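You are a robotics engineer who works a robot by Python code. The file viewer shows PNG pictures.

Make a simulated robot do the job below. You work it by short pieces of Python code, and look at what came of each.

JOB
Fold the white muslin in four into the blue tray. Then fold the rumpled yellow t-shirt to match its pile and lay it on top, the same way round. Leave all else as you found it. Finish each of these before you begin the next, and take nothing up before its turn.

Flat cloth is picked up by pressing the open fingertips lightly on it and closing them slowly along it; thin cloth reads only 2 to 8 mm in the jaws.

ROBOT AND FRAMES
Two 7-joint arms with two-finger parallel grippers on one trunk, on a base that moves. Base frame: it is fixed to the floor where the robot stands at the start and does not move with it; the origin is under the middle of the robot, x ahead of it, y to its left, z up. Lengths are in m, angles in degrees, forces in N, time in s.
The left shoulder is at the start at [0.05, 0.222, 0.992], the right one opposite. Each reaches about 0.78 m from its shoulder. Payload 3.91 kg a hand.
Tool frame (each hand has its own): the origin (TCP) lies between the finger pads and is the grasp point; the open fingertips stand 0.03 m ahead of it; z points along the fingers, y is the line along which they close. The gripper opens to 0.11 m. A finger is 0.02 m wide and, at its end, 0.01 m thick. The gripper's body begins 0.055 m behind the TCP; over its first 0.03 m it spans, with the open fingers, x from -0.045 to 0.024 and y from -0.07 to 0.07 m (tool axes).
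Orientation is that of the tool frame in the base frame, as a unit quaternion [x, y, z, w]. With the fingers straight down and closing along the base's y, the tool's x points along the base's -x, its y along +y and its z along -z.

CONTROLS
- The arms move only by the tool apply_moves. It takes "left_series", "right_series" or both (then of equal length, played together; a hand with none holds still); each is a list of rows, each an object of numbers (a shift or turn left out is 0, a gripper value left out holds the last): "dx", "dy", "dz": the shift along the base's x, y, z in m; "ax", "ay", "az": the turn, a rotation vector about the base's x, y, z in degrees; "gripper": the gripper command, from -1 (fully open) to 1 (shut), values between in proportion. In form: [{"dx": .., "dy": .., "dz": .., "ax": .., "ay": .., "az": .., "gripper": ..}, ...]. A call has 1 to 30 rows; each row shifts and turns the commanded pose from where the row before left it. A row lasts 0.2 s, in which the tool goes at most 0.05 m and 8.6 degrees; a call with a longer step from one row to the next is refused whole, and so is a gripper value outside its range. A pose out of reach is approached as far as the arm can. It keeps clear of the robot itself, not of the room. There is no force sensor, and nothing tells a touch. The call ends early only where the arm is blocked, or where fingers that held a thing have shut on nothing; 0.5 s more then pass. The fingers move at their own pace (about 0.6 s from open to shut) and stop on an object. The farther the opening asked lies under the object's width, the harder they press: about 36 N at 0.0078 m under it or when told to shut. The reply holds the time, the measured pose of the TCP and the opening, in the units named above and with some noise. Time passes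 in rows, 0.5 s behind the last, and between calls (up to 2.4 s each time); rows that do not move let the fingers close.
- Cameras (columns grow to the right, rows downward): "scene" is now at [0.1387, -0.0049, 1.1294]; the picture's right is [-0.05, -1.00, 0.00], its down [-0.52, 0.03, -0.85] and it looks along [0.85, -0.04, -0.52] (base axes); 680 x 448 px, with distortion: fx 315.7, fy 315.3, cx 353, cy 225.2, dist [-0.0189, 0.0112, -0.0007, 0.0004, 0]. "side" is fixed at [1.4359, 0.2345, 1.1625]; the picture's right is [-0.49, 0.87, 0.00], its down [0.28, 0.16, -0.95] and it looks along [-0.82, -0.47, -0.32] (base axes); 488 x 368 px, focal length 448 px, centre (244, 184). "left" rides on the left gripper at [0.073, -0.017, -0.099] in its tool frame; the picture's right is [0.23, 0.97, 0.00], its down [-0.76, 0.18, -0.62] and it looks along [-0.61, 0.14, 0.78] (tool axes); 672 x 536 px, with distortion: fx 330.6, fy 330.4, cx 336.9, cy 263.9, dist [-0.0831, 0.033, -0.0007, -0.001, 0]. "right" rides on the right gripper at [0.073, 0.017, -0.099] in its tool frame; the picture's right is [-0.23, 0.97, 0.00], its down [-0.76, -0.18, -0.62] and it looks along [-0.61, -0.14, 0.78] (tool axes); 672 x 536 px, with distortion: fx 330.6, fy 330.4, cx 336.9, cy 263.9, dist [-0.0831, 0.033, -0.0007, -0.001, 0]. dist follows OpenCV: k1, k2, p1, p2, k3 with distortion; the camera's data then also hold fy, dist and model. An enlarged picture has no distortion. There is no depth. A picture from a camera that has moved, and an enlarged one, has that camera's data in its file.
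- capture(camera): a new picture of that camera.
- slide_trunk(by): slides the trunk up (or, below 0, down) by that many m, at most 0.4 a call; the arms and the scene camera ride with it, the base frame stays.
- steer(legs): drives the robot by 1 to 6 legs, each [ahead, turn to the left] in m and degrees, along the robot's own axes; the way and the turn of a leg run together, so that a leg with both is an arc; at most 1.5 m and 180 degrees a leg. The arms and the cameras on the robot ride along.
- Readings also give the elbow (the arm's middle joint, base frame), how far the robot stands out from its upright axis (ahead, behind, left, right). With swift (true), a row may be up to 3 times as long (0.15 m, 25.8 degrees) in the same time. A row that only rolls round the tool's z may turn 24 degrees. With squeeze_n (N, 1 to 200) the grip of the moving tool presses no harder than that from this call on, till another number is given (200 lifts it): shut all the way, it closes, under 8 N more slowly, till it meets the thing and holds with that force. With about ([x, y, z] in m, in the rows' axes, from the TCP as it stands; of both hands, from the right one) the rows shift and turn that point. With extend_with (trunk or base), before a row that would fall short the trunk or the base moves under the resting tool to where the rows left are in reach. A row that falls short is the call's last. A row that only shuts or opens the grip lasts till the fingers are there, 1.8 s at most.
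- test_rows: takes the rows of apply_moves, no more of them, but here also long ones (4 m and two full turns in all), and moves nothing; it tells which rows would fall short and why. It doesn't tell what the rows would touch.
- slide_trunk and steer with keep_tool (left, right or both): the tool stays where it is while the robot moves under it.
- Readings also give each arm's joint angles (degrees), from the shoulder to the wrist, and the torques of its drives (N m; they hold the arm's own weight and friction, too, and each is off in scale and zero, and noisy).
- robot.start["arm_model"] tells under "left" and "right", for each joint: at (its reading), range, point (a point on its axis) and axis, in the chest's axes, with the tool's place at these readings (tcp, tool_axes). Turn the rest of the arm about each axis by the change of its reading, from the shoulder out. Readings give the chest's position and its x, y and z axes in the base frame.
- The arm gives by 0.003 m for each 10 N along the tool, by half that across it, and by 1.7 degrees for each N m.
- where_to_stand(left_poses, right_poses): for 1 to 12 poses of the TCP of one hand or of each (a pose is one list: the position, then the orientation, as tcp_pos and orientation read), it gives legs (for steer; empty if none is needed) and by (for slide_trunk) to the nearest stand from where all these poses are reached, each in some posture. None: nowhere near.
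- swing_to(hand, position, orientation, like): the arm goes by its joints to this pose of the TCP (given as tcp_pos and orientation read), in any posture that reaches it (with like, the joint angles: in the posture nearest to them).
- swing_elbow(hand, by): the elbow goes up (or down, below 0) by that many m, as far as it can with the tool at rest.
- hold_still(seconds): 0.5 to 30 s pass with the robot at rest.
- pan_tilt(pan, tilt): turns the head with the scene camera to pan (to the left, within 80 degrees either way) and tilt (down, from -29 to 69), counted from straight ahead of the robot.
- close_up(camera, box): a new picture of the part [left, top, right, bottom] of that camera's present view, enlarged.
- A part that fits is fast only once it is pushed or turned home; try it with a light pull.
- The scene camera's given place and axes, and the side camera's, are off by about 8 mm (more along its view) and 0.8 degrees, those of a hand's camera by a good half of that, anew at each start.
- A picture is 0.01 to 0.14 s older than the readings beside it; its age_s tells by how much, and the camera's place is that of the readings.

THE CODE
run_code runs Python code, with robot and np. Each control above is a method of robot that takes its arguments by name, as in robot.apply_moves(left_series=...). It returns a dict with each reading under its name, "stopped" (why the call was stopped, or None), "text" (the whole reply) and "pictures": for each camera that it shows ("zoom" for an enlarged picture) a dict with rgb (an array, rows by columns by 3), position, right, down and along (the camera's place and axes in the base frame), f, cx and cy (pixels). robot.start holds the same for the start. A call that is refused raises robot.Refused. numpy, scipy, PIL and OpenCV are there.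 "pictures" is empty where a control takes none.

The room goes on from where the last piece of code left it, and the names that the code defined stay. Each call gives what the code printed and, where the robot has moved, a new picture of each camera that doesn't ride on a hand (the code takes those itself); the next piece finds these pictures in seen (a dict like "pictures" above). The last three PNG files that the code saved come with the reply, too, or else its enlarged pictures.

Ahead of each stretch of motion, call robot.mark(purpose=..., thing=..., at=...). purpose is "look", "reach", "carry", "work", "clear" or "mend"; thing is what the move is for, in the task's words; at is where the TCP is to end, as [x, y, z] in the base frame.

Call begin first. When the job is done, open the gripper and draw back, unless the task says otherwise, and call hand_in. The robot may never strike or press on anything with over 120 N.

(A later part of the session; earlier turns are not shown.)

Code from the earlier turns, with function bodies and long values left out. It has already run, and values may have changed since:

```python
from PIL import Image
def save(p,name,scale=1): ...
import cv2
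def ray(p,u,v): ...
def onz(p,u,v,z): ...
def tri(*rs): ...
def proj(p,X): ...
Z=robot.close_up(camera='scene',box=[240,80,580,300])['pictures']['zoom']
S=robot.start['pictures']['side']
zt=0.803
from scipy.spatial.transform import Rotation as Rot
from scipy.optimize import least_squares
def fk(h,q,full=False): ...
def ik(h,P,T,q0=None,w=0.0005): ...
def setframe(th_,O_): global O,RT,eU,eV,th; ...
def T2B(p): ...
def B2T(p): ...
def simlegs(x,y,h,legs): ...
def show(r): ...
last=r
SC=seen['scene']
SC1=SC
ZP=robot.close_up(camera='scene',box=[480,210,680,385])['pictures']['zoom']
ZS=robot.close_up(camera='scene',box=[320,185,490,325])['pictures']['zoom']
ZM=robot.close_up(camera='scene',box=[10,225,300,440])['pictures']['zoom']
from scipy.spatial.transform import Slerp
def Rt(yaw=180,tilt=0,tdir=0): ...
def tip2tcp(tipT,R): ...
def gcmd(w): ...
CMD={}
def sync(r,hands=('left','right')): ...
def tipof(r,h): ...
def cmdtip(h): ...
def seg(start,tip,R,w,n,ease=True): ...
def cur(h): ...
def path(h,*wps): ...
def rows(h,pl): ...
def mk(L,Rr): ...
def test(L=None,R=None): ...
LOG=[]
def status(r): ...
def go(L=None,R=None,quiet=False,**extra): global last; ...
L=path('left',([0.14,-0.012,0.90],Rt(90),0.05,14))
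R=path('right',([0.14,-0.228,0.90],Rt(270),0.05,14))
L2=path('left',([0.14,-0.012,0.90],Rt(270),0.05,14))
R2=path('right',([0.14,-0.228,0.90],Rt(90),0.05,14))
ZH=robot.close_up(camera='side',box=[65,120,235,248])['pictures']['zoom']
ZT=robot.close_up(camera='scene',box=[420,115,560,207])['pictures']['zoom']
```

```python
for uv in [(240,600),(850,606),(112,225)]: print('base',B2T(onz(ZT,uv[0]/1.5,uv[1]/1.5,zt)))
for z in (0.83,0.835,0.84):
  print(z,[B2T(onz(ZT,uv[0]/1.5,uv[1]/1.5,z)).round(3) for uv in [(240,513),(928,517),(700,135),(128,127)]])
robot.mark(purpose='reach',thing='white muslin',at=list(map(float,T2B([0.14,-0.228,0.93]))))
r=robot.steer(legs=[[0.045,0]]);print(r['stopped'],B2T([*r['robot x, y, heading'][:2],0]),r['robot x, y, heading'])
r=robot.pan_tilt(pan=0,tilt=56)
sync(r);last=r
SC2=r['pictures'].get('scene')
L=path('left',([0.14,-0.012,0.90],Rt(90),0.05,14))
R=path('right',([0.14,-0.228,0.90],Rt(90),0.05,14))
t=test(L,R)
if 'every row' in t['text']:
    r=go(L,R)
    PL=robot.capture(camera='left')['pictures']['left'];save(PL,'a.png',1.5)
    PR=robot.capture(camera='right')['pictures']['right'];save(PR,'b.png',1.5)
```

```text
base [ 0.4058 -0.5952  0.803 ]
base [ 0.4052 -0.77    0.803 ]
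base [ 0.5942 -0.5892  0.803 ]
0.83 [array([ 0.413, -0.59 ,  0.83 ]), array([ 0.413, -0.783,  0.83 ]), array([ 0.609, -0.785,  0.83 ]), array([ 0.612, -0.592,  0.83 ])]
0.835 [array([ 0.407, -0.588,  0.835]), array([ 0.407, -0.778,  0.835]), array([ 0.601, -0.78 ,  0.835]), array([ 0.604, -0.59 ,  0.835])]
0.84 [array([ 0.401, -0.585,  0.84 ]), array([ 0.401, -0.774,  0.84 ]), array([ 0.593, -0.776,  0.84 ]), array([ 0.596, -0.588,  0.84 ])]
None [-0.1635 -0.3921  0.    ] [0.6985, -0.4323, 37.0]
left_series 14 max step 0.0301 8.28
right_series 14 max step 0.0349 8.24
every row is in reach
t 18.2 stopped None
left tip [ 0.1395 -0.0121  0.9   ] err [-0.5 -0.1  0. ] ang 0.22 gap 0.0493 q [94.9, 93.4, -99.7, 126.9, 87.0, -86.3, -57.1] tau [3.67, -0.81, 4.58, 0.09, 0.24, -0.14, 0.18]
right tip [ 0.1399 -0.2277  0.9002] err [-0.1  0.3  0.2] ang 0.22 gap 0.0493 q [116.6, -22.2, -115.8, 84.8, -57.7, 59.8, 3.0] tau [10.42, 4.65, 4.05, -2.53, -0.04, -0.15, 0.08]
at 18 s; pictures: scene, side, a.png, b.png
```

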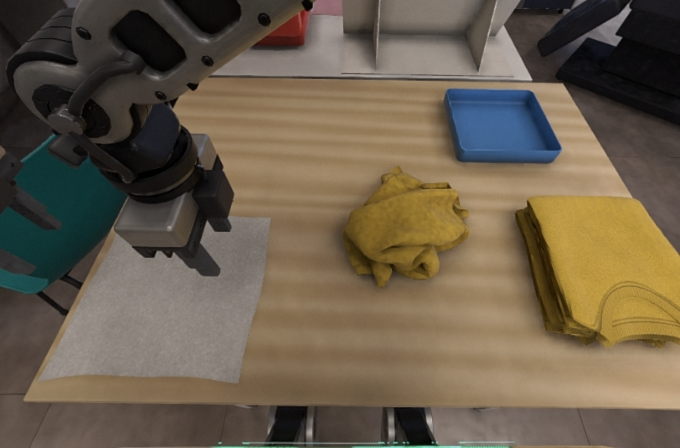

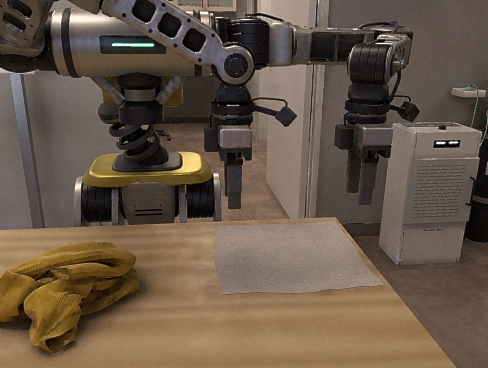

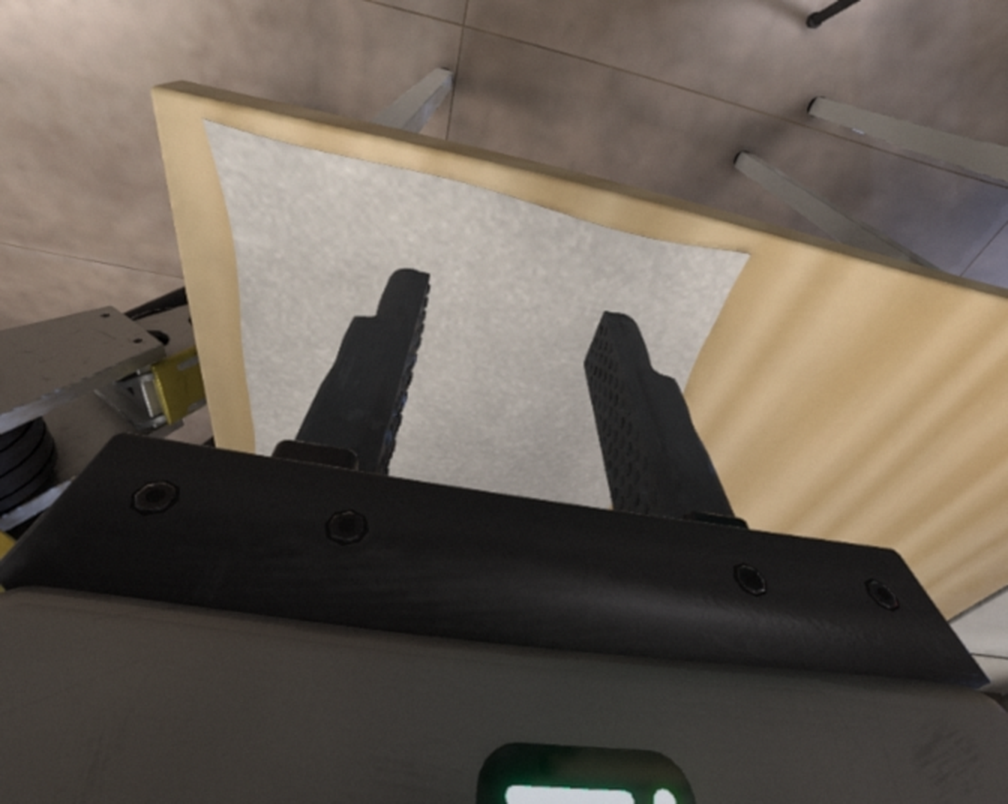

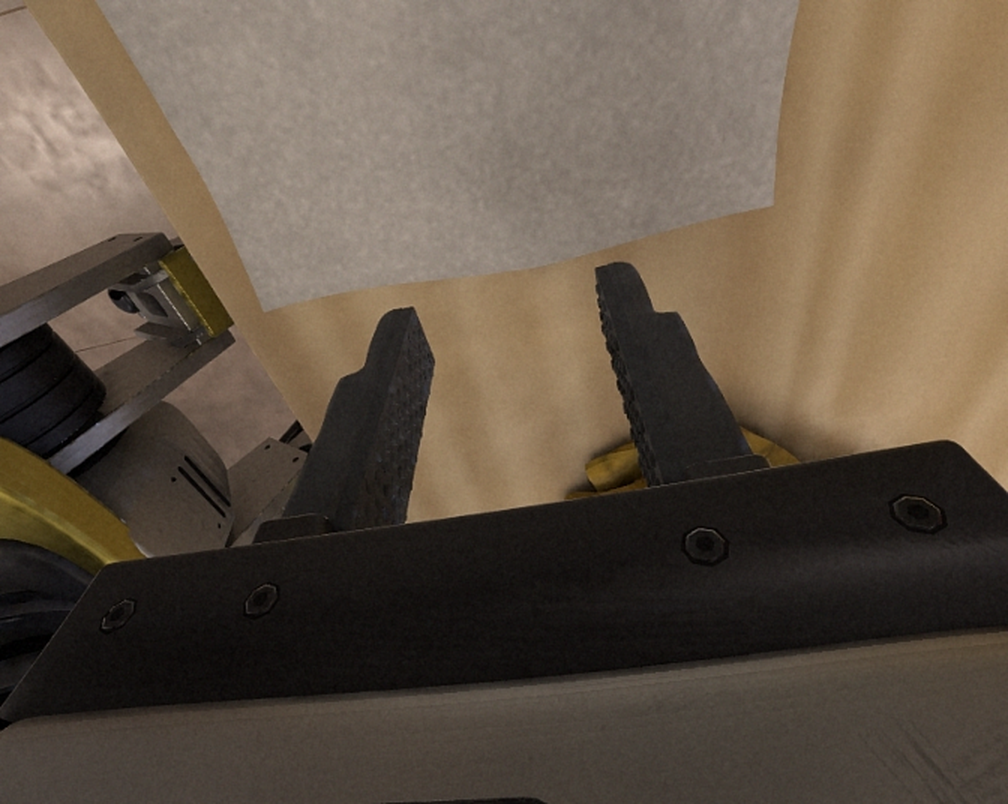

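```python
SC3=seen['scene'];H3=last
Z1=robot.close_up(camera='side',box=[200,160,400,310])['pictures']['zoom'];save(Z1,'a.png',2)
Z2=robot.close_up(camera='scene',box=[0,190,300,410])['pictures']['zoom'];save(Z2,'b.png',1.5)
def fingerpts(r,h):
    R=Rot.from_quat(r[h+'_orientation']).as_matrix();p=np.array(r[h+'_tcp_pos']);g=r[h+'_finger_gap']/2
    return {(sx,sy):p+R@np.array([sx*0.01,sy*g,0.03]) for sx in(1,-1) for sy in (1,-1)}
for h,P in (('left',PL),('right',PR)):
    for k,v in fingerpts(H3,h).items(): print(h,k,proj(P,v)[0]*1.5,proj(Z1,v)[0]*2,proj(Z2,v)[0]*1.5)
for P,uvs in ((PL,[(204,121),(750,255),(151,92)]),(PR,[(264,312),(774,205)])):
    for uv in uvs: print(B2T(onz(P,uv[0]/1.5,uv[1]/1.5,0.803)))
```

```text
left (1, 1) [595.9991 311.0206] [837.1551 204.1099] [162.2685 148.0518]
left (1, -1) [428.6396 275.3852] [784.0426 155.9831] [ 92.3526 255.5229]
left (-1, 1) [574.9076 365.3968] [780.2354 206.5205] [209.4885 148.5871]
left (-1, -1) [419.6535 335.0601] [730.3366 158.1113] [143.0275 256.153 ]
right (1, 1) [581.9028 274.2982] [204.9809 232.6312] [674.3859 151.9198]
right (1, -1) [414.5585 309.8863] [188.6359 180.9139] [642.1095 259.9584]
right (-1, 1) [590.8649 333.9866] [144.0056 235.4233] [722.0598 152.5478]
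right (-1, -1) [435.6784 364.3863] [131.3389 183.3816] [693.3182 260.6716]
[ 0.0083 -0.0004  0.803 ]
[ 0.2589 -0.0031  0.803 ]
[-0.0115  0.0062  0.803 ]
[ 0.0064 -0.2468  0.803 ]
[ 0.2615 -0.2501  0.803 ]
at 18 s; pictures: a.png, b.png
```

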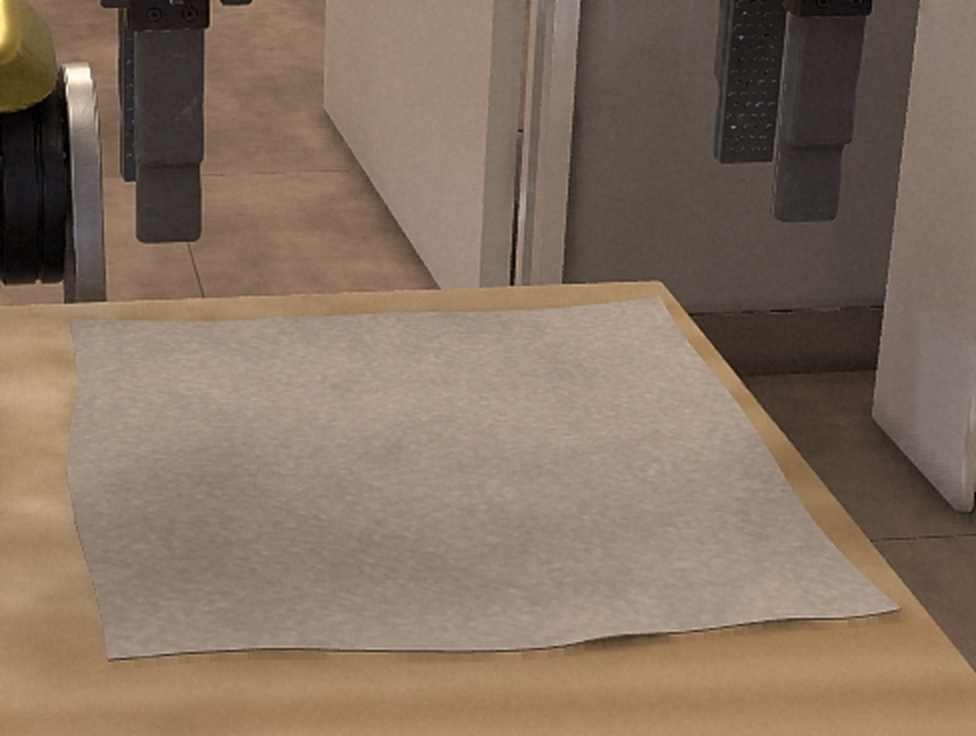

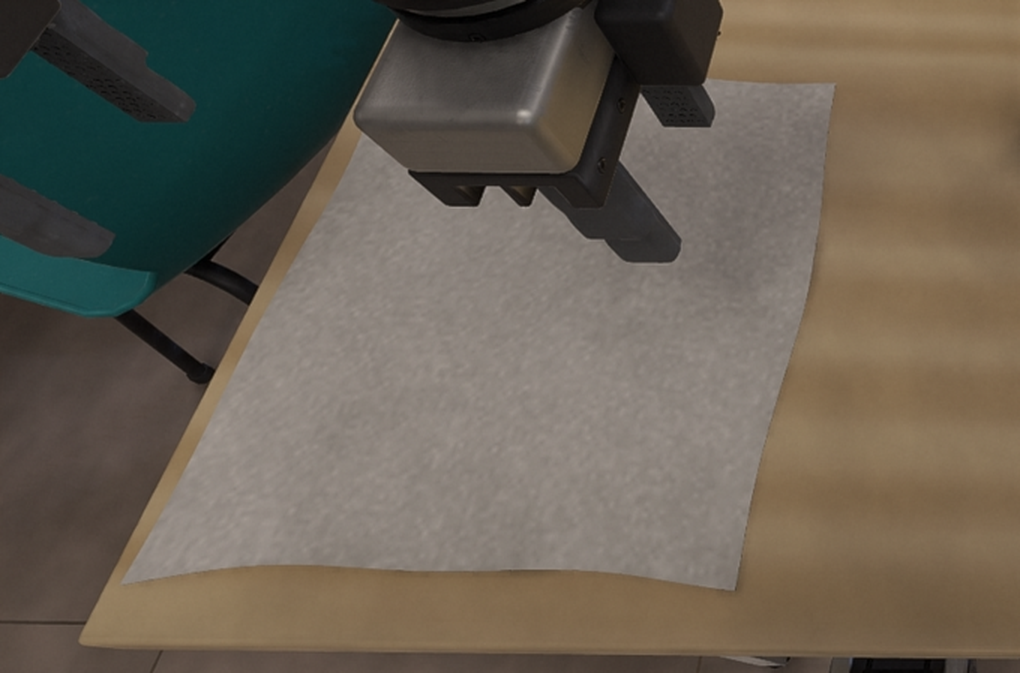

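```python
def corr(p,c):
    A=np.stack([p['right'],p['down'],p['along']],1).astype(float)
    u,s,vt=np.linalg.svd(A);A=u@vt
    q={k:v for k,v in p.items()}
    q['position']=np.array(p['position'])+A@c[:3]
    B=A@Rot.from_rotvec(c[3:]).as_matrix()
    q['right'],q['down'],q['along']=B[:,0],B[:,1],B[:,2]
    return q
def fp(r,h,sx,sy,out=0):
    R=Rot.from_quat(r[h+'_orientation']).as_matrix();p=np.array(r[h+'_tcp_pos']);g=r[h+'_finger_gap']/2+out
    return p+R@np.array([sx*0.01,sy*g,0.03])
OBS=[] # cam, pic, scale, point, uv, sigma(px in pic)
def ob(cam,P,s,d,sig=1.0):
    for k,uv in d: OBS.append((cam,P,k,np.array(uv,float)/s,sig))
ob('side',Z1,2,[('NR',(70,320)),('NL',(659,298)),('FL',(901,609)),('FR',(108,659)),('C0',(661,282)),
  (fp(H3,'left',1,-1),(773,161)),(fp(H3,'left',-1,-1),(720,163)),(fp(H3,'right',-1,-1),(124,181)),(fp(H3,'left',1,1,.01),(835,220)),(fp(H3,'left',-1,1,.01),(776,221)),(fp(H3,'right',1,1,.01),(200,240)),(fp(H3,'right',-1,1,.01),(138,242))],1.2)
ob('scene',Z2,1.5,[('NL',(122,584)),('NR',(735,590)),('FR',(835,85)),('C0',(79,641)),(fp(H3,'right',1,1),(665,126)),(fp(H3,'right',-1,1),(712,127)),(fp(H3,'left',1,1),(140,122)),(fp(H3,'left',-1,1),(188,122))],1.5)
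ob('scene',ZM,1.5,[('FL',(426,62)),('FR',(867,69)),('NL',(129,565)),('NR',(753,570)),('C0',(79,627))],2)
ob('scene',Z,1,[('NL',(211,327)),('FL',(79,229)),('FR',(240,180)),('C0',(218,343)),('C1',(638,137))],2.5)
ob('scene',SC1,1,[('C3',(202,124)),('C2',(543,128))],1.2)
ob('scene',ZT,1.5,[('C2',(905,95))],4)
ob('left',PL,1.5,[('NL',(204,121)),('FL',(750,255)),('C0',(151,92)),(fp(H3,'left',1,1),(604,313)),(fp(H3,'left',-1,1),(584,362)),(fp(H3,'left',1,-1),(430,273))],1.5)
ob('right',PR,1.5,[('NR',(264,312)),('FR',(774,205)),(fp(H3,'right',1,-1),(413,308)),(fp(H3,'right',-1,-1),(436,362)),(fp(H3,'right',1,1),(595,268))],1.5)
cams=['scene','side','left','right']
def unpack(x):
    C={c:x[6*i:6*i+6] for i,c in enumerate(cams)}
    z,u0,v0,a,D,W=x[24:30];m=x[30:38].reshape(4,2)
    e1=np.array([np.cos(a),np.sin(a),0]);e2=np.array([-np.sin(a),np.cos(a),0]);c0=np.array([u0,v0,z])
    P={'C0':c0,'C1':c0-W*e2,'C2':c0-W*e2+D*e1,'C3':c0+D*e1}
    for k,mm in zip(['NL','NR','FL','FR'],m): P[k]=np.r_[mm,z+0.0015]
    return C,P
EXTRA=[]
def res(x):
    C,P=unpack(x);o=[]
    for cam,pic,k,uv,sig in OBS:
        X=T2B(P[k]) if isinstance(k,str) else k
        o+=list((proj(corr(pic,C[cam]),X)[0]-uv)/sig)
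    for c in cams:
        s=1 if c in('scene','side') else 0.55
        o+=list(C[c][:3]/(0.008*s))+list(C[c][3:]/np.radians(0.8*s))
    for f in EXTRA:o+=f(x)
    return np.array(o)
x0=np.r_[np.zeros(24),0.803,-0.01,0.006,0,0.69,0.9,0.01,0,0.01,-0.25,0.26,0,0.26,-0.25]
sol=least_squares(res,x0,loss='soft_l1');CAL,PT=unpack(sol.x)
print(np.sqrt(np.mean(sol.fun**2)),np.abs(sol.fun).max())
for c in cams: print(c,CAL[c][:3]*1000,np.degrees(CAL[c][3:]))
for k,v in PT.items(): print(k,v)
cov=np.linalg.inv(sol.jac.T@sol.jac);print('sd z',np.sqrt(cov[24,24]),'ang',np.degrees(sol.x[27]))
print(sol.fun.round(1))
```

```text
0.5374538935790685 1.9170671198943179
scene [-2.1959  5.7788  4.1173] [-0.6238  0.578  -0.1667]
side [ 2.6425  2.1494 -4.5865] [ 0.1267  0.0035 -0.6175]
left [-1.1057  0.6825  2.4563] [ 0.3978 -0.2657  0.0054]
right [-1.3247 -0.8892  8.4351] [-0.2402 -0.063  -0.0452]
C0 [-0.0154  0.0052  0.7981]
C1 [-0.0123 -0.8954  0.7981]
C2 [ 0.6631 -0.8931  0.7981]
C3 [0.6601 0.0075 0.7981]
NL [ 0.0051 -0.0016  0.7996]
NR [ 0.0051 -0.2508  0.7996]
FL [ 0.2569 -0.0039  0.7996]
FR [ 0.2571 -0.2538  0.7996]
sd z 0.0006435240144861204 ang 0.19474840929290269
[ 0.2  0.3  0.  -0.1 -0.2  0.8  0.3 -1.2 -0.6 -0.1 -0.  -0.1 -0.2 -0.3
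 -0.2 -0.1  0.4 -0.3  1.1 -0.  -0.4  0.5 -0.1  0.6  0.1 -0.1  0.1 -0.1
  0.3 -0.6 -0.1  0.2 -0.4  0.4  0.3  0.3 -0.3 -0.2 -0.   0.1  0.7  0.8
  0.  -0.  -0.1 -0.2 -0.   0.1 -0.2 -0.6 -0.   0.2 -1.   0.5 -0.3 -0.1
  0.6 -0.3  0.   0.2  0.   0.2  0.8 -0.2 -0.4  0.  -0.2  0.  -0.1 -0.7
  0.2 -0.5 -0.2 -1.  -1.   1.9  1.7  0.6 -0.2  0.3  0.1  0.2  0.6 -1.1
  0.3  0.6 -1.1 -0.1 -0.3  0.7  0.5 -0.8  0.7 -0.2  0.3  0.3 -0.6  0.2
  0.  -0.8 -0.3  0.2  0.6  0.9 -0.6  0.  -0.3 -0.2  1.9 -0.5 -0.1 -0.1]
at 18 s; pictures: none, as the robot has not moved
```

```python
ZT0=0.798
def cal(p,cam): return corr(p,CAL[cam])
def cap(cam): return cal(robot.capture(camera=cam)['pictures'][cam],cam)
def zoom(cam,box): return cal(robot.close_up(camera=cam,box=[int(b) for b in box])['pictures']['zoom'],cam)
def ortho(P,name=None,U=(-0.05,0.70),V=(0.05,-0.92),z=0.80,ppm=1000,grid=0.05,marks=()):
    us=np.arange(U[1],U[0],-1/ppm);vs=np.arange(V[0],V[1],-1/ppm)
    VV,UU=np.meshgrid(vs,us)
    X=T2B(np.stack([UU.ravel(),VV.ravel(),np.full(UU.size,z)],1))
    uv=proj(P,X).astype(np.float32);front=((X-P['position'])@P['along'])>0.01
    uv[~front]=-10
    im=cv2.remap(np.ascontiguousarray(P['rgb']).astype(np.uint8),uv[:,0].reshape(UU.shape),uv[:,1].reshape(UU.shape),cv2.INTER_CUBIC)
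    if grid:
        ov=im.copy()
        for u in np.arange(np.ceil(U[0]/grid)*grid,U[1],grid):
            y=int(round((U[1]-u)*ppm));cv2.line(ov,(0,y),(im.shape[1],y),(0,255,255),1)
        for v in np.arange(np.ceil(V[1]/grid)*grid,V[0],grid):
            x=int(round((V[0]-v)*ppm));cv2.line(ov,(x,0),(x,im.shape[0]),(0,255,255),1)
        im=cv2.addWeighted(im,0.8,ov,0.2,0)
        for u in np.arange(np.ceil(U[0]/grid)*grid,U[1],grid):
            cv2.putText(im,'%.2f'%u,(2,int((U[1]-u)*ppm)-2),0,0.4,(255,255,255),1,cv2.LINE_AA)
        for v in np.arange(np.ceil(V[1]/grid)*grid,V[0],grid):
            cv2.putText(im,'%.2f'%v,(int((V[0]-v)*ppm)+2,12),0,0.4,(255,255,255),1,cv2.LINE_AA)
    for m in marks: cv2.circle(im,(int((V[0]-m[1])*ppm),int((U[1]-m[0])*ppm)),4,(255,0,0),1)
    if name: Image.fromarray(im).save(name)
    return im
ortho(cal(ZM,'scene'),'a.png',U=(-0.03,0.3),V=(0.03,-0.3),ppm=2500,marks=[(0.131,-0.022),(0.131,-0.236)])
robot.mark(purpose='reach',thing='white muslin',at=list(map(float,T2B([0.131,-0.236,0.828]))))
L=path('left',([0.131,-0.022,0.806],None,0.05,5),([0.131,-0.022,0.7985],None,None,3))
R=path('right',([0.131,-0.236,0.806],None,0.05,5),([0.131,-0.236,0.7985],None,None,3))
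t=test(L,R)
if 'every row' in t['text']:
    r=go(L,R)
    save(zoom('side',[200,190,400,310]),'b.png',2)
    save(cap('right'),'c.png')
```

```text
left_series 8 max step 0.0242 0.0
right_series 8 max step 0.0241 0.0
every row is in reach
t 20.1 stopped None
left tip [ 0.1306 -0.0221  0.8011] err [-0.4 -0.1  2.6] ang 0.14 gap 0.0493 q [84.2, 88.6, -110.9, 124.3, 74.0, -68.2, -51.8] tau [2.29, 0.09, 2.63, 0.57, 0.06, 0.52, 0.1]
right tip [ 0.1305 -0.2358  0.8003] err [-0.5  0.2  1.8] ang 0.14 gap 0.049 q [89.5, -18.6, -113.3, 83.4, -87.6, 66.9, 12.3] tau [8.68, -0.19, 4.01, -0.49, -0.14, -0.06, 0.07]
at 20 s; pictures: scene, side, a.png, b.png, c.png
```

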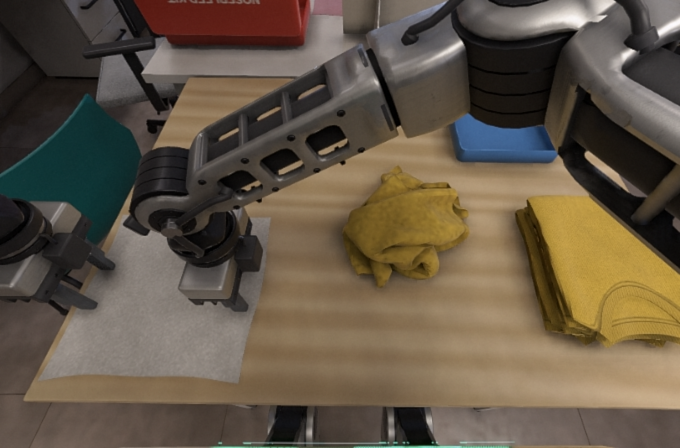

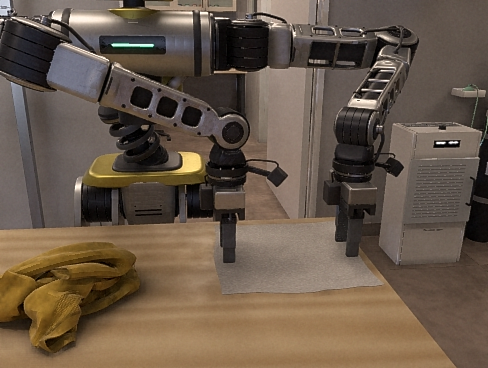

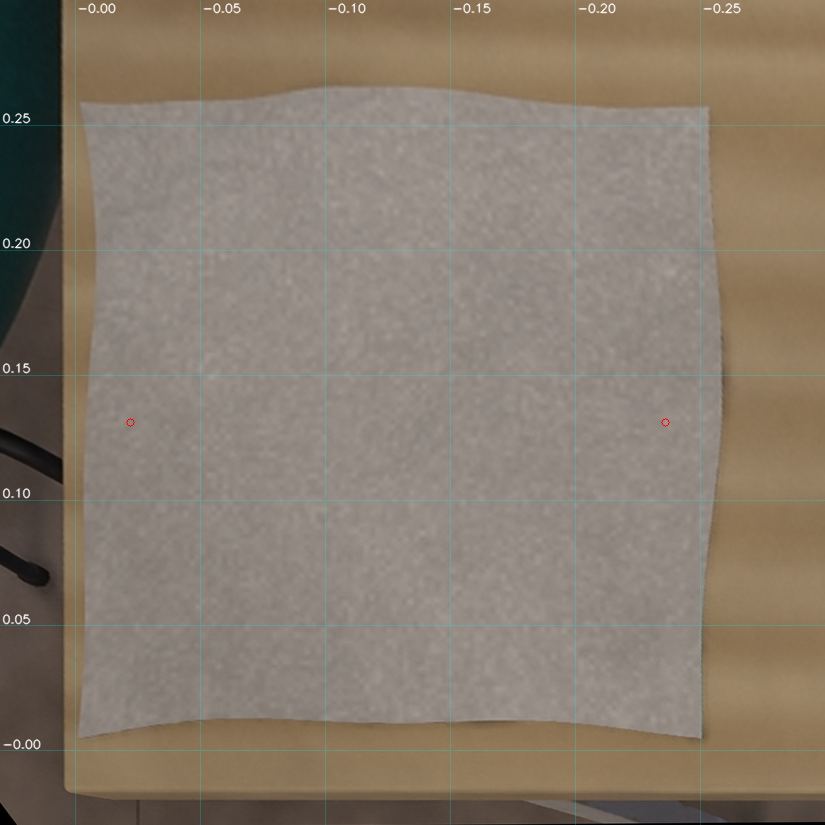

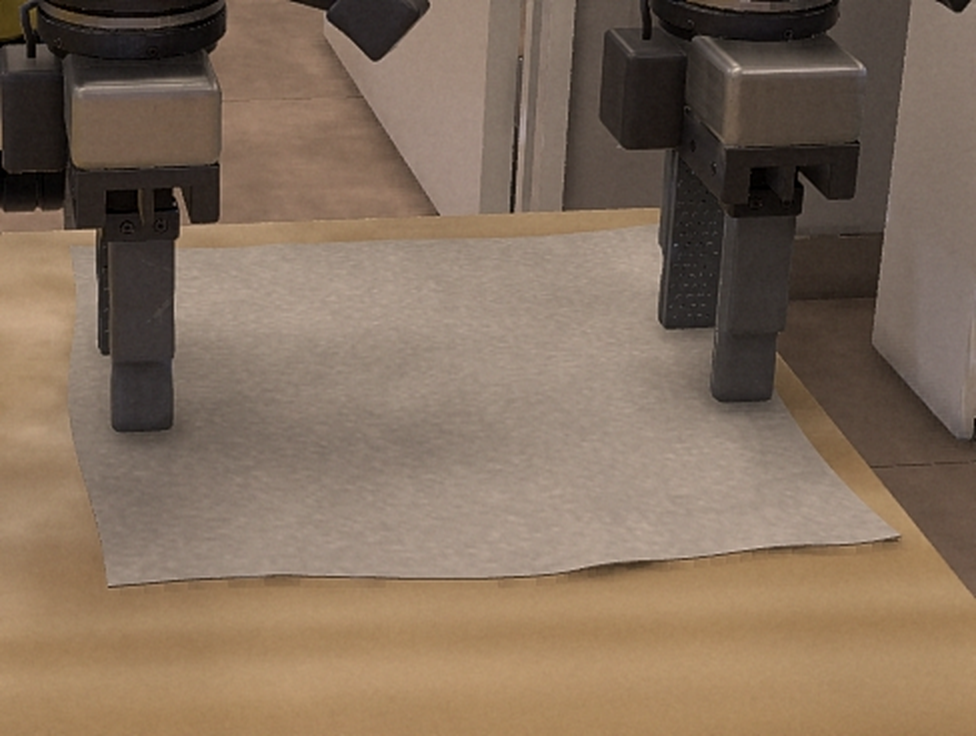

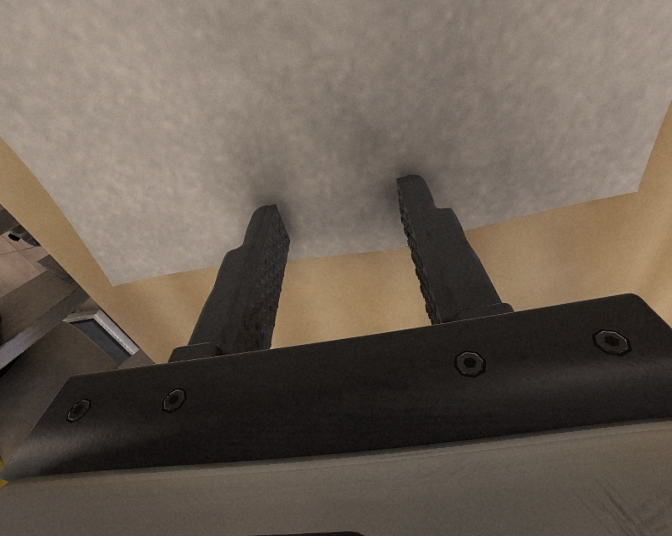

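```python
robot.mark(purpose='work',thing='white muslin',at=list(map(float,T2B([0.131,-0.236,0.829]))))
L=path('left',([0.131,-0.022,0.7992],None,0.0,9,False))
R=path('right',([0.131,-0.236,0.7987],None,0.0,9,False))
r=go(L,R)
save(zoom('side',[200,190,400,310]),'a.png',2)
save(cap('left'),'b.png');save(cap('right'),'c.png')
```

```text
t 28.5 stopped None
left tip [ 0.1303 -0.0227  0.8012] err [-0.7 -0.7  2. ] ang 0.35 gap 0.0019 q [84.0, 88.7, -110.8, 124.7, 73.5, -68.3, -51.2] tau [2.35, 0.83, 3.29, 0.91, 0.23, 0.17, 0.11]
right tip [ 0.1305 -0.2351  0.801 ] err [-0.5  0.9  2.3] ang 0.26 gap 0.007 q [89.5, -18.6, -113.1, 83.2, -87.4, 67.1, 11.9] tau [9.45, 0.1, 3.39, -0.81, -0.27, -0.05, 0.11]
at 29 s; pictures: scene, side, a.png, b.png, c.png
```

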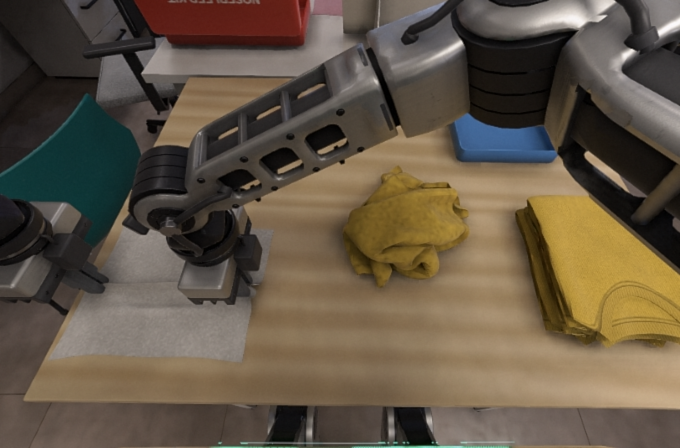

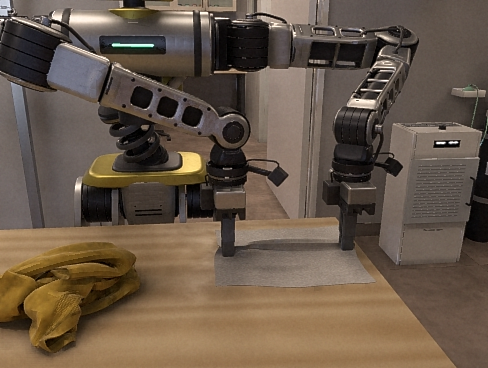

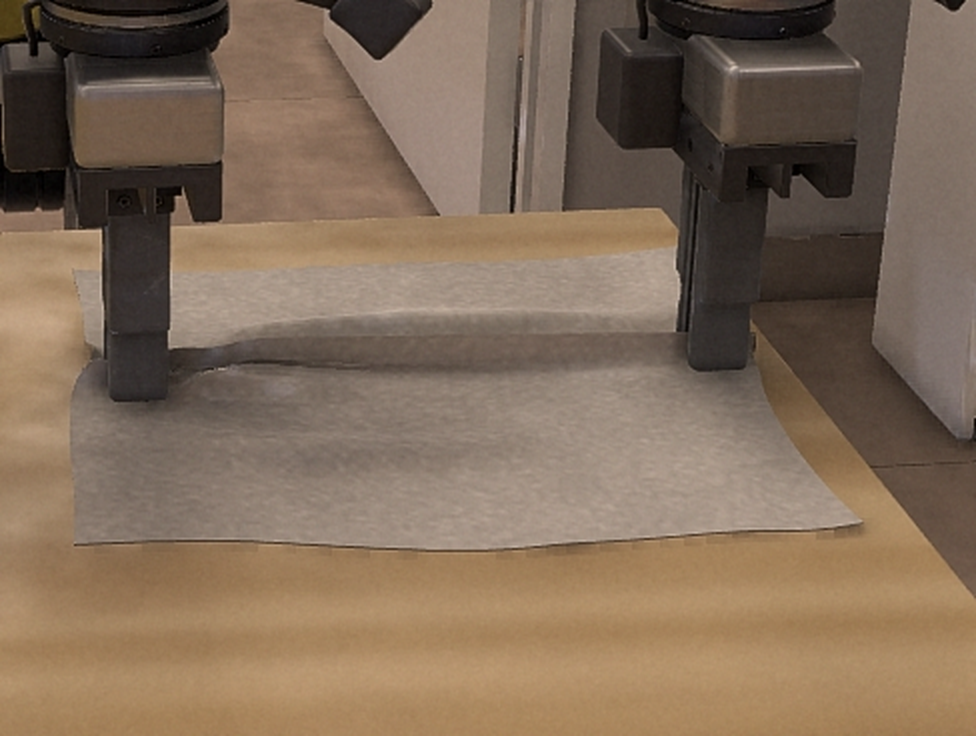

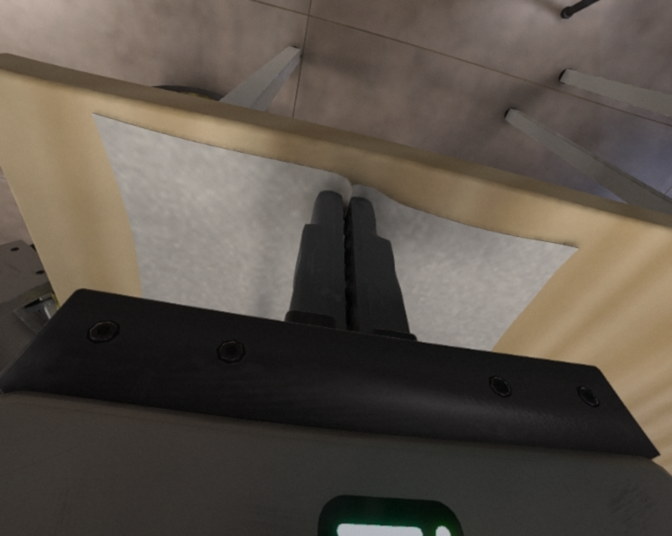

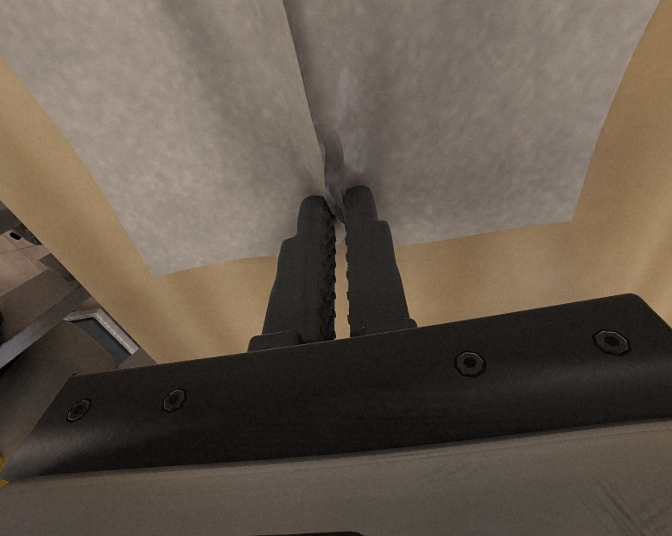

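```python
robot.mark(purpose='work',thing='white muslin',at=list(map(float,T2B([0.26,-0.268,0.955]))))
L=path('left',([0.14,-0.023,0.90],None,0.0,7),([0.26,-0.05,0.93],None,0,7))
R=path('right',([0.14,-0.238,0.90],None,0.0,7),([0.26,-0.266,0.93],None,0,7))
t=test(L,R)
if 'every row' in t['text']:
    r=go(L,R)
    A=zoom('side',[190,150,440,338]);save(A,'a.png',2)
    B=cap('left');save(B,'b.png');C=cap('right');save(C,'c.png')
```

```text
left_series 14 max step 0.0231 0.0
right_series 14 max step 0.0232 0.0
every row is in reach
t 31.9 stopped None
left tip [ 0.2599 -0.0506  0.9303] err [-0.1 -0.6  0.3] ang 0.34 gap 0.0019 q [100.1, 68.2, -101.0, 104.8, 93.0, -87.3, -54.4] tau [6.32, -0.03, 4.92, -0.72, -0.16, -0.2, 0.15]
right tip [ 0.2596 -0.2661  0.9301] err [-0.4 -0.1  0.1] ang 0.26 gap 0.0022 q [99.4, -9.9, -100.9, 68.6, -76.5, 81.8, -12.8] tau [13.53, 1.0, 4.74, -1.53, -0.09, 0.29, 0.09]
at 33 s; pictures: scene, side, a.png, b.png, c.png
```

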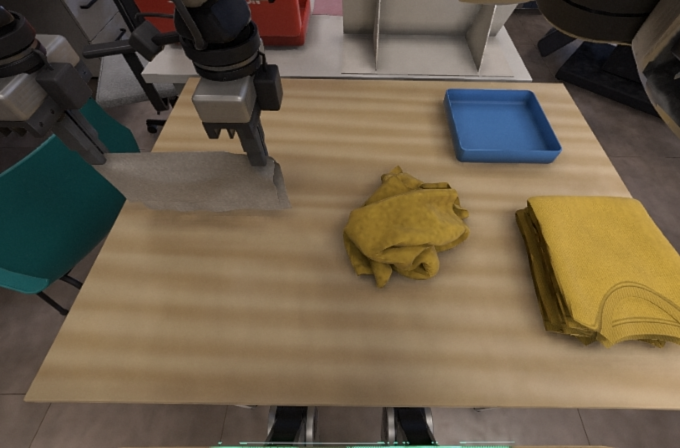

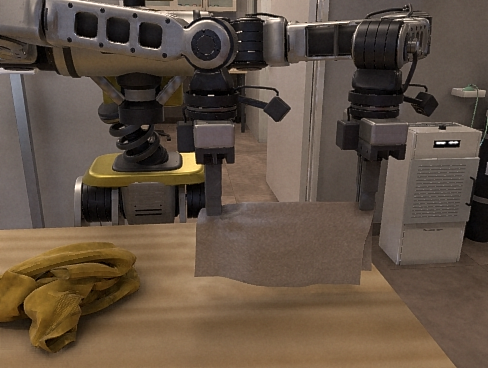

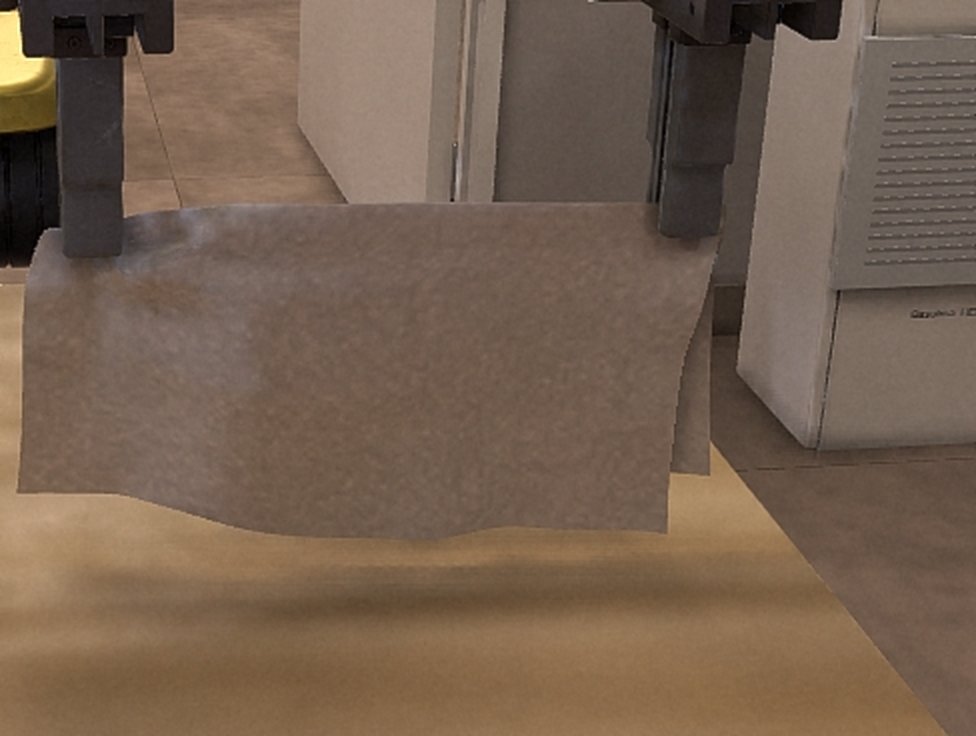

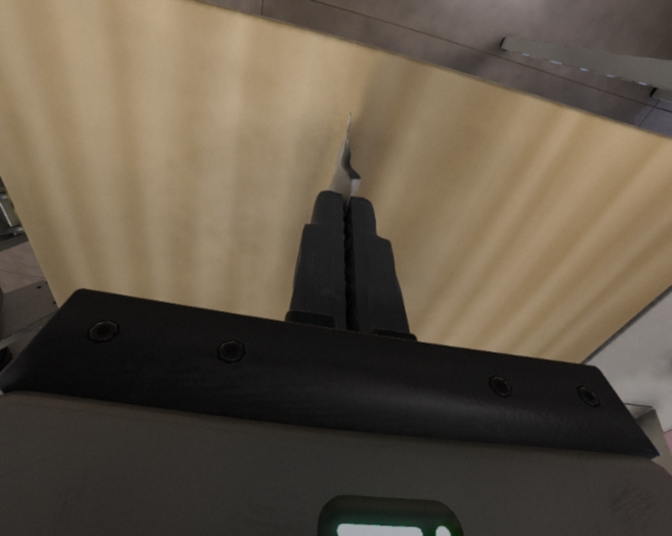

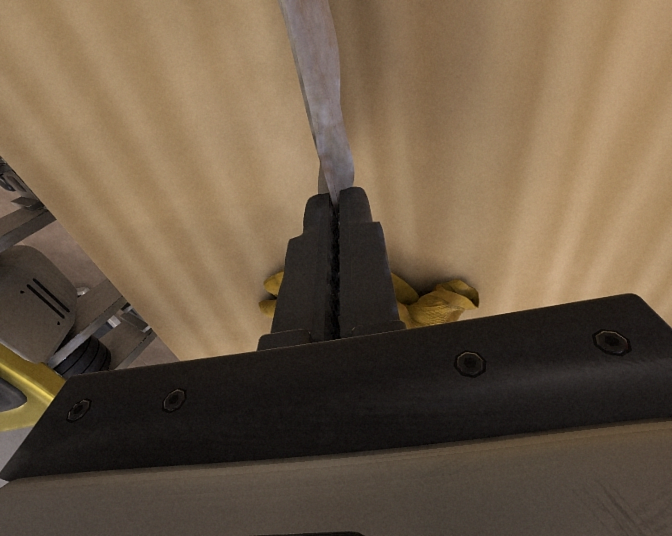

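```python
Zs=zoom('scene',[80,120,310,240]);save(Zs,'a.png',1.6)
def onU(p,u,v,U):
    o,d=ray(p,u,v);o=B2T(o);d=d@RT;return o+d*(U-o[0])/d[0]
def onV(p,u,v,V):
    o,d=ray(p,u,v);o=B2T(o);d=d@RT;return o+d*(V-o[1])/d[1]
for uv in [(18,492),(667,533),(711,476),(400,540),(400,203),(45,228)]:
    print(uv,onU(A,uv[0]/2,uv[1]/2,0.26))
save(zoom('left',[290,90,410,220]),'b.png')
```

```text
(18, 492) [ 0.26   -0.2935  0.8341]
(667, 533) [ 0.26   -0.043   0.8013]
(711, 476) [ 0.26   -0.0277  0.8254]
(400, 540) [ 0.26   -0.1492  0.8049]
(400, 203) [ 0.26   -0.1555  0.9424]
(45, 228) [ 0.26   -0.2816  0.9375]
at 33 s; pictures: a.png, b.png
```

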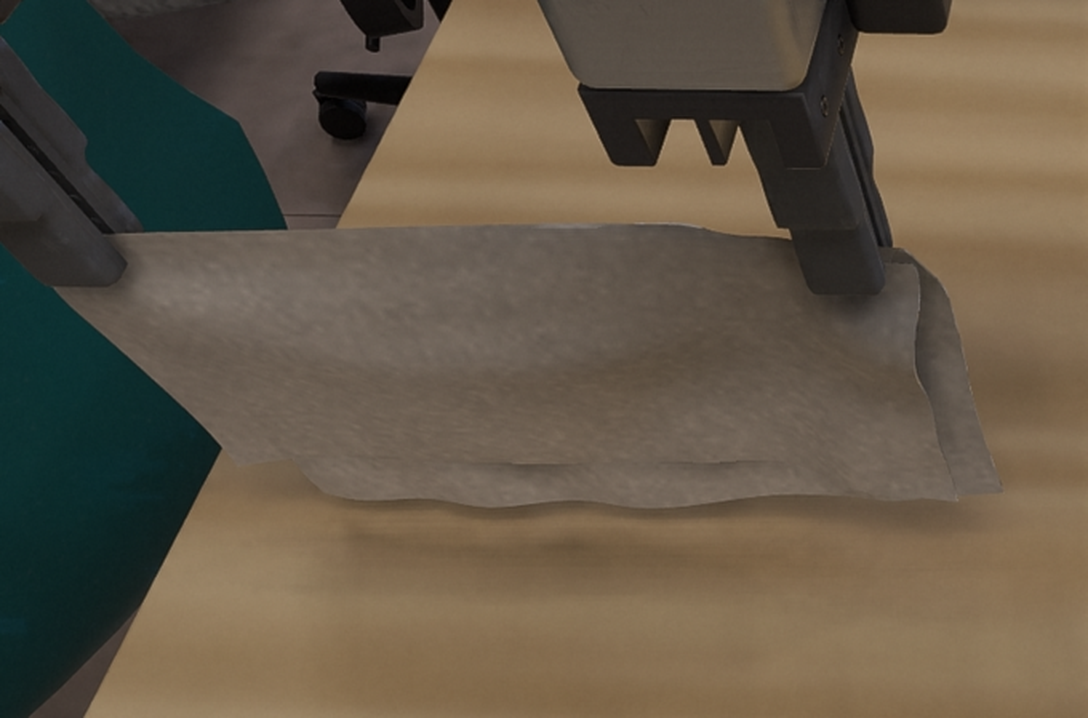

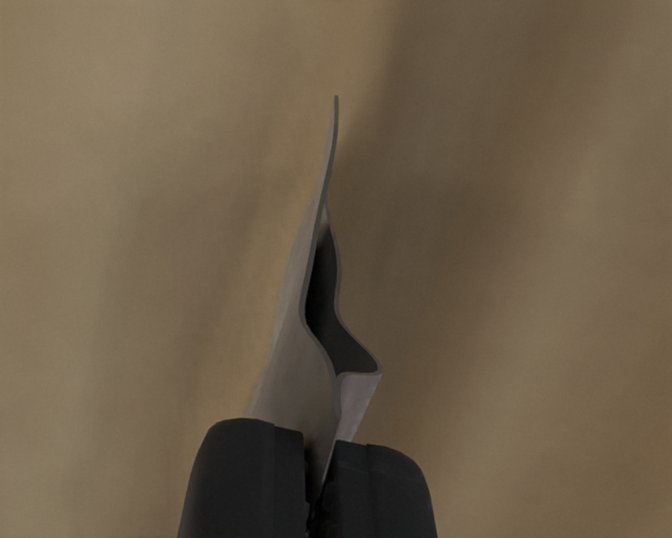

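```python
print(B2T(tri(ray(A,667/2,533/2),ray(Zs,330/1.6,495/1.6))[0]),B2T(tri(ray(A,711/2,476/2),ray(Zs,233/1.6,462/1.6))[0]),B2T(tri(ray(A,18/2,492/2),ray(Zs,1002/1.6,490/1.6))[0]))
robot.mark(purpose='work',thing='white muslin',at=list(map(float,T2B([0.11,-0.266,0.835]))))
def lay(V):
    out=[]
    for U,z,tl in [(0.252,0.925,1),(0.24,0.915,3),(0.226,0.902,6),(0.211,0.888,9),(0.196,0.874,12),(0.181,0.86,15),(0.166,0.847,18),(0.151,0.835,20),(0.137,0.824,22),(0.125,0.816,24),(0.116,0.81,25),(0.11,0.807,25)]:
        out.append((np.array([U,V,z]),Rt(90,tl,0),0.0))
    return out
L=lay(-0.05);R=lay(-0.266)
t=test(L,R)
if 'every row' in t['text']:
    r=go(L,R)
    A=zoom('side',[190,170,440,358]);save(A,'a.png',2)
    B=cap('left');save(B,'b.png');C=cap('right');save(C,'c.png')
```

```text
[ 0.2677 -0.0468  0.8059] [ 0.2639 -0.0287  0.8286] [ 0.2547 -0.2933  0.8311]
left_series 12 max step 0.0219 3.0
right_series 12 max step 0.0219 3.0
every row is in reach
t 36.3 stopped None
left tip [ 0.1089 -0.0508  0.8071] err [-1.1 -0.8  0.1] ang 0.21 gap 0.0019 q [81.5, 104.5, -123.7, 143.8, 31.3, -49.5, -30.6] tau [0.85, 2.05, 3.55, 2.56, -0.19, -0.11, 0.0]
right tip [ 0.109  -0.266   0.8071] err [-1.   0.   0.1] ang 0.28 gap 0.0026 q [85.1, -20.1, -113.9, 103.9, -120.3, 85.7, 41.5] tau [9.25, -0.26, 4.97, 0.86, -0.11, 0.5, 0.06]
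at 36 s; pictures: scene, side, a.png, b.png, c.png
```

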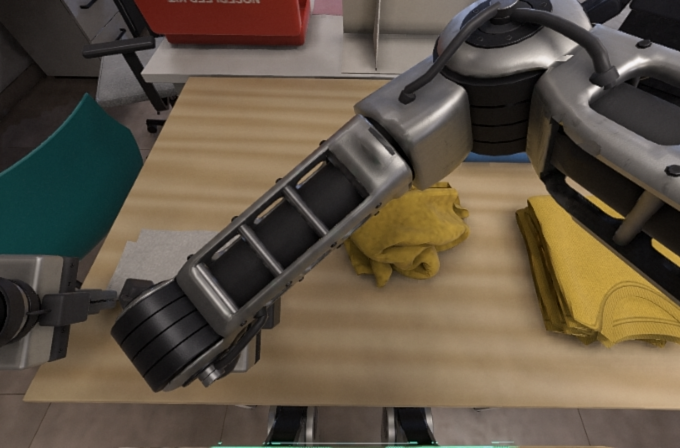

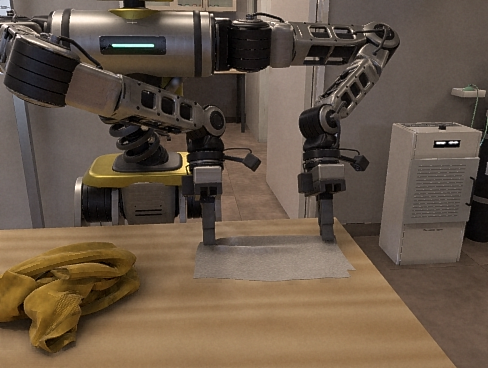

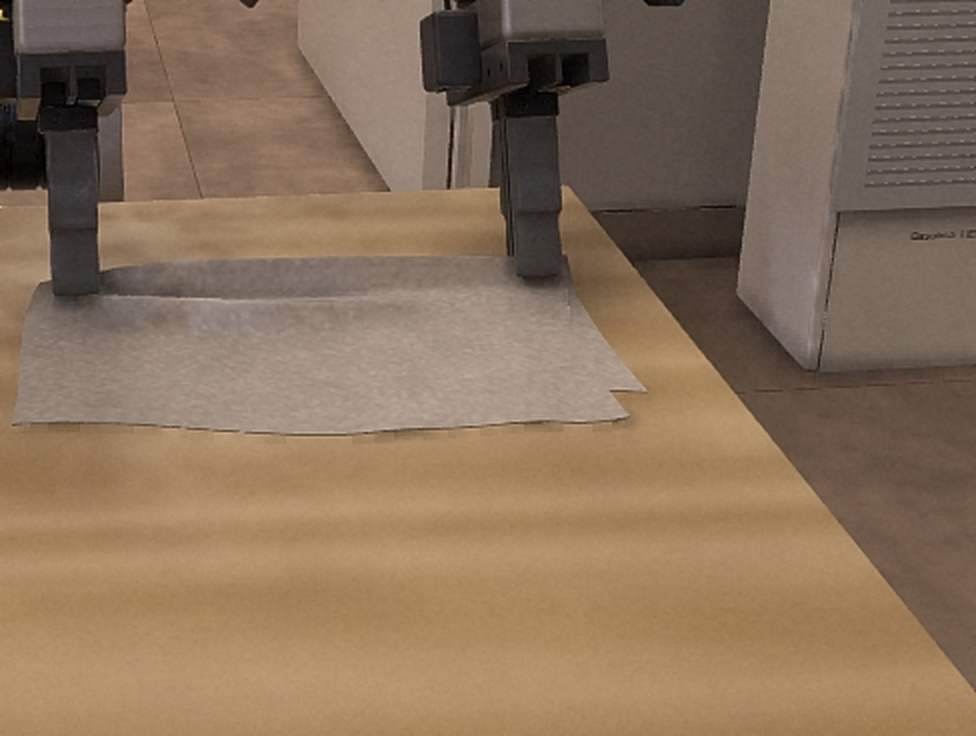

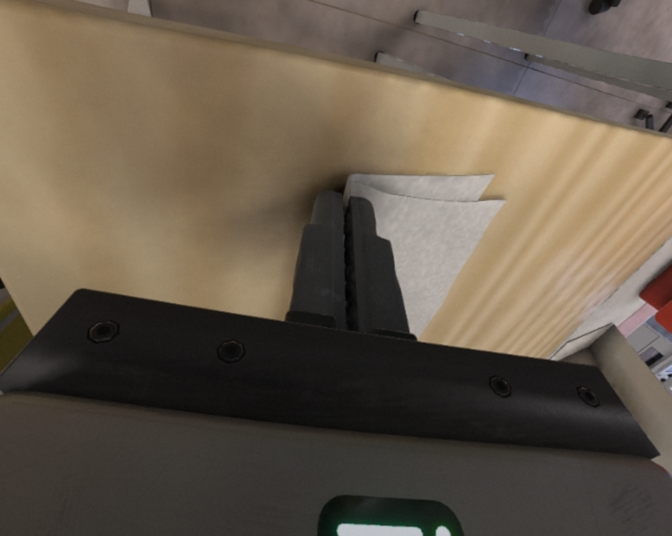

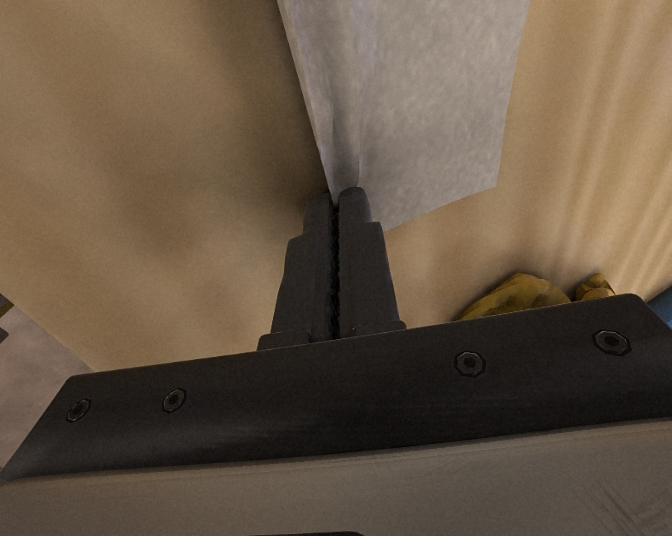

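```python
robot.mark(purpose='clear',thing='white muslin',at=list(map(float,T2B([0.125,-0.266,0.89]))))
L=path('left',([0.11,-0.05,0.815],Rt(90,20,0),0.035,3,False),([0.125,-0.05,0.86],Rt(90,0,0),0.045,5))
R=path('right',([0.108,-0.266,0.815],Rt(90,20,0),0.035,3,False),([0.125,-0.266,0.86],Rt(90,0,0),0.045,5))
t=test(L,R)
if 'every row' in t['text']:
    r=go(L,R)
    A=zoom('side',[180,200,370,310]);save(A,'a.png',2)
    B=cap('left');save(B,'b.png',1.4);C=cap('right');save(C,'c.png',1.4)
```

```text
left_series 8 max step 0.0135 5.09
right_series 8 max step 0.0138 5.09
every row is in reach
t 38.4 stopped None
left tip [ 0.1245 -0.0502  0.86  ] err [-0.5 -0.2  0. ] ang 0.42 gap 0.0438 q [89.1, 90.3, -103.8, 132.7, 79.9, -79.0, -47.1] tau [3.28, 0.3, 4.61, 0.77, 0.21, 0.0, 0.13]
right tip [ 0.1243 -0.266   0.8598] err [-0.7 -0.  -0.2] ang 0.34 gap 0.0445 q [83.7, -8.6, -96.7, 95.5, -96.6, 84.8, 14.9] tau [10.37, -0.72, 5.88, 0.27, 0.02, -0.12, 0.09]
at 38 s; pictures: scene, side, a.png, b.png, c.png
```

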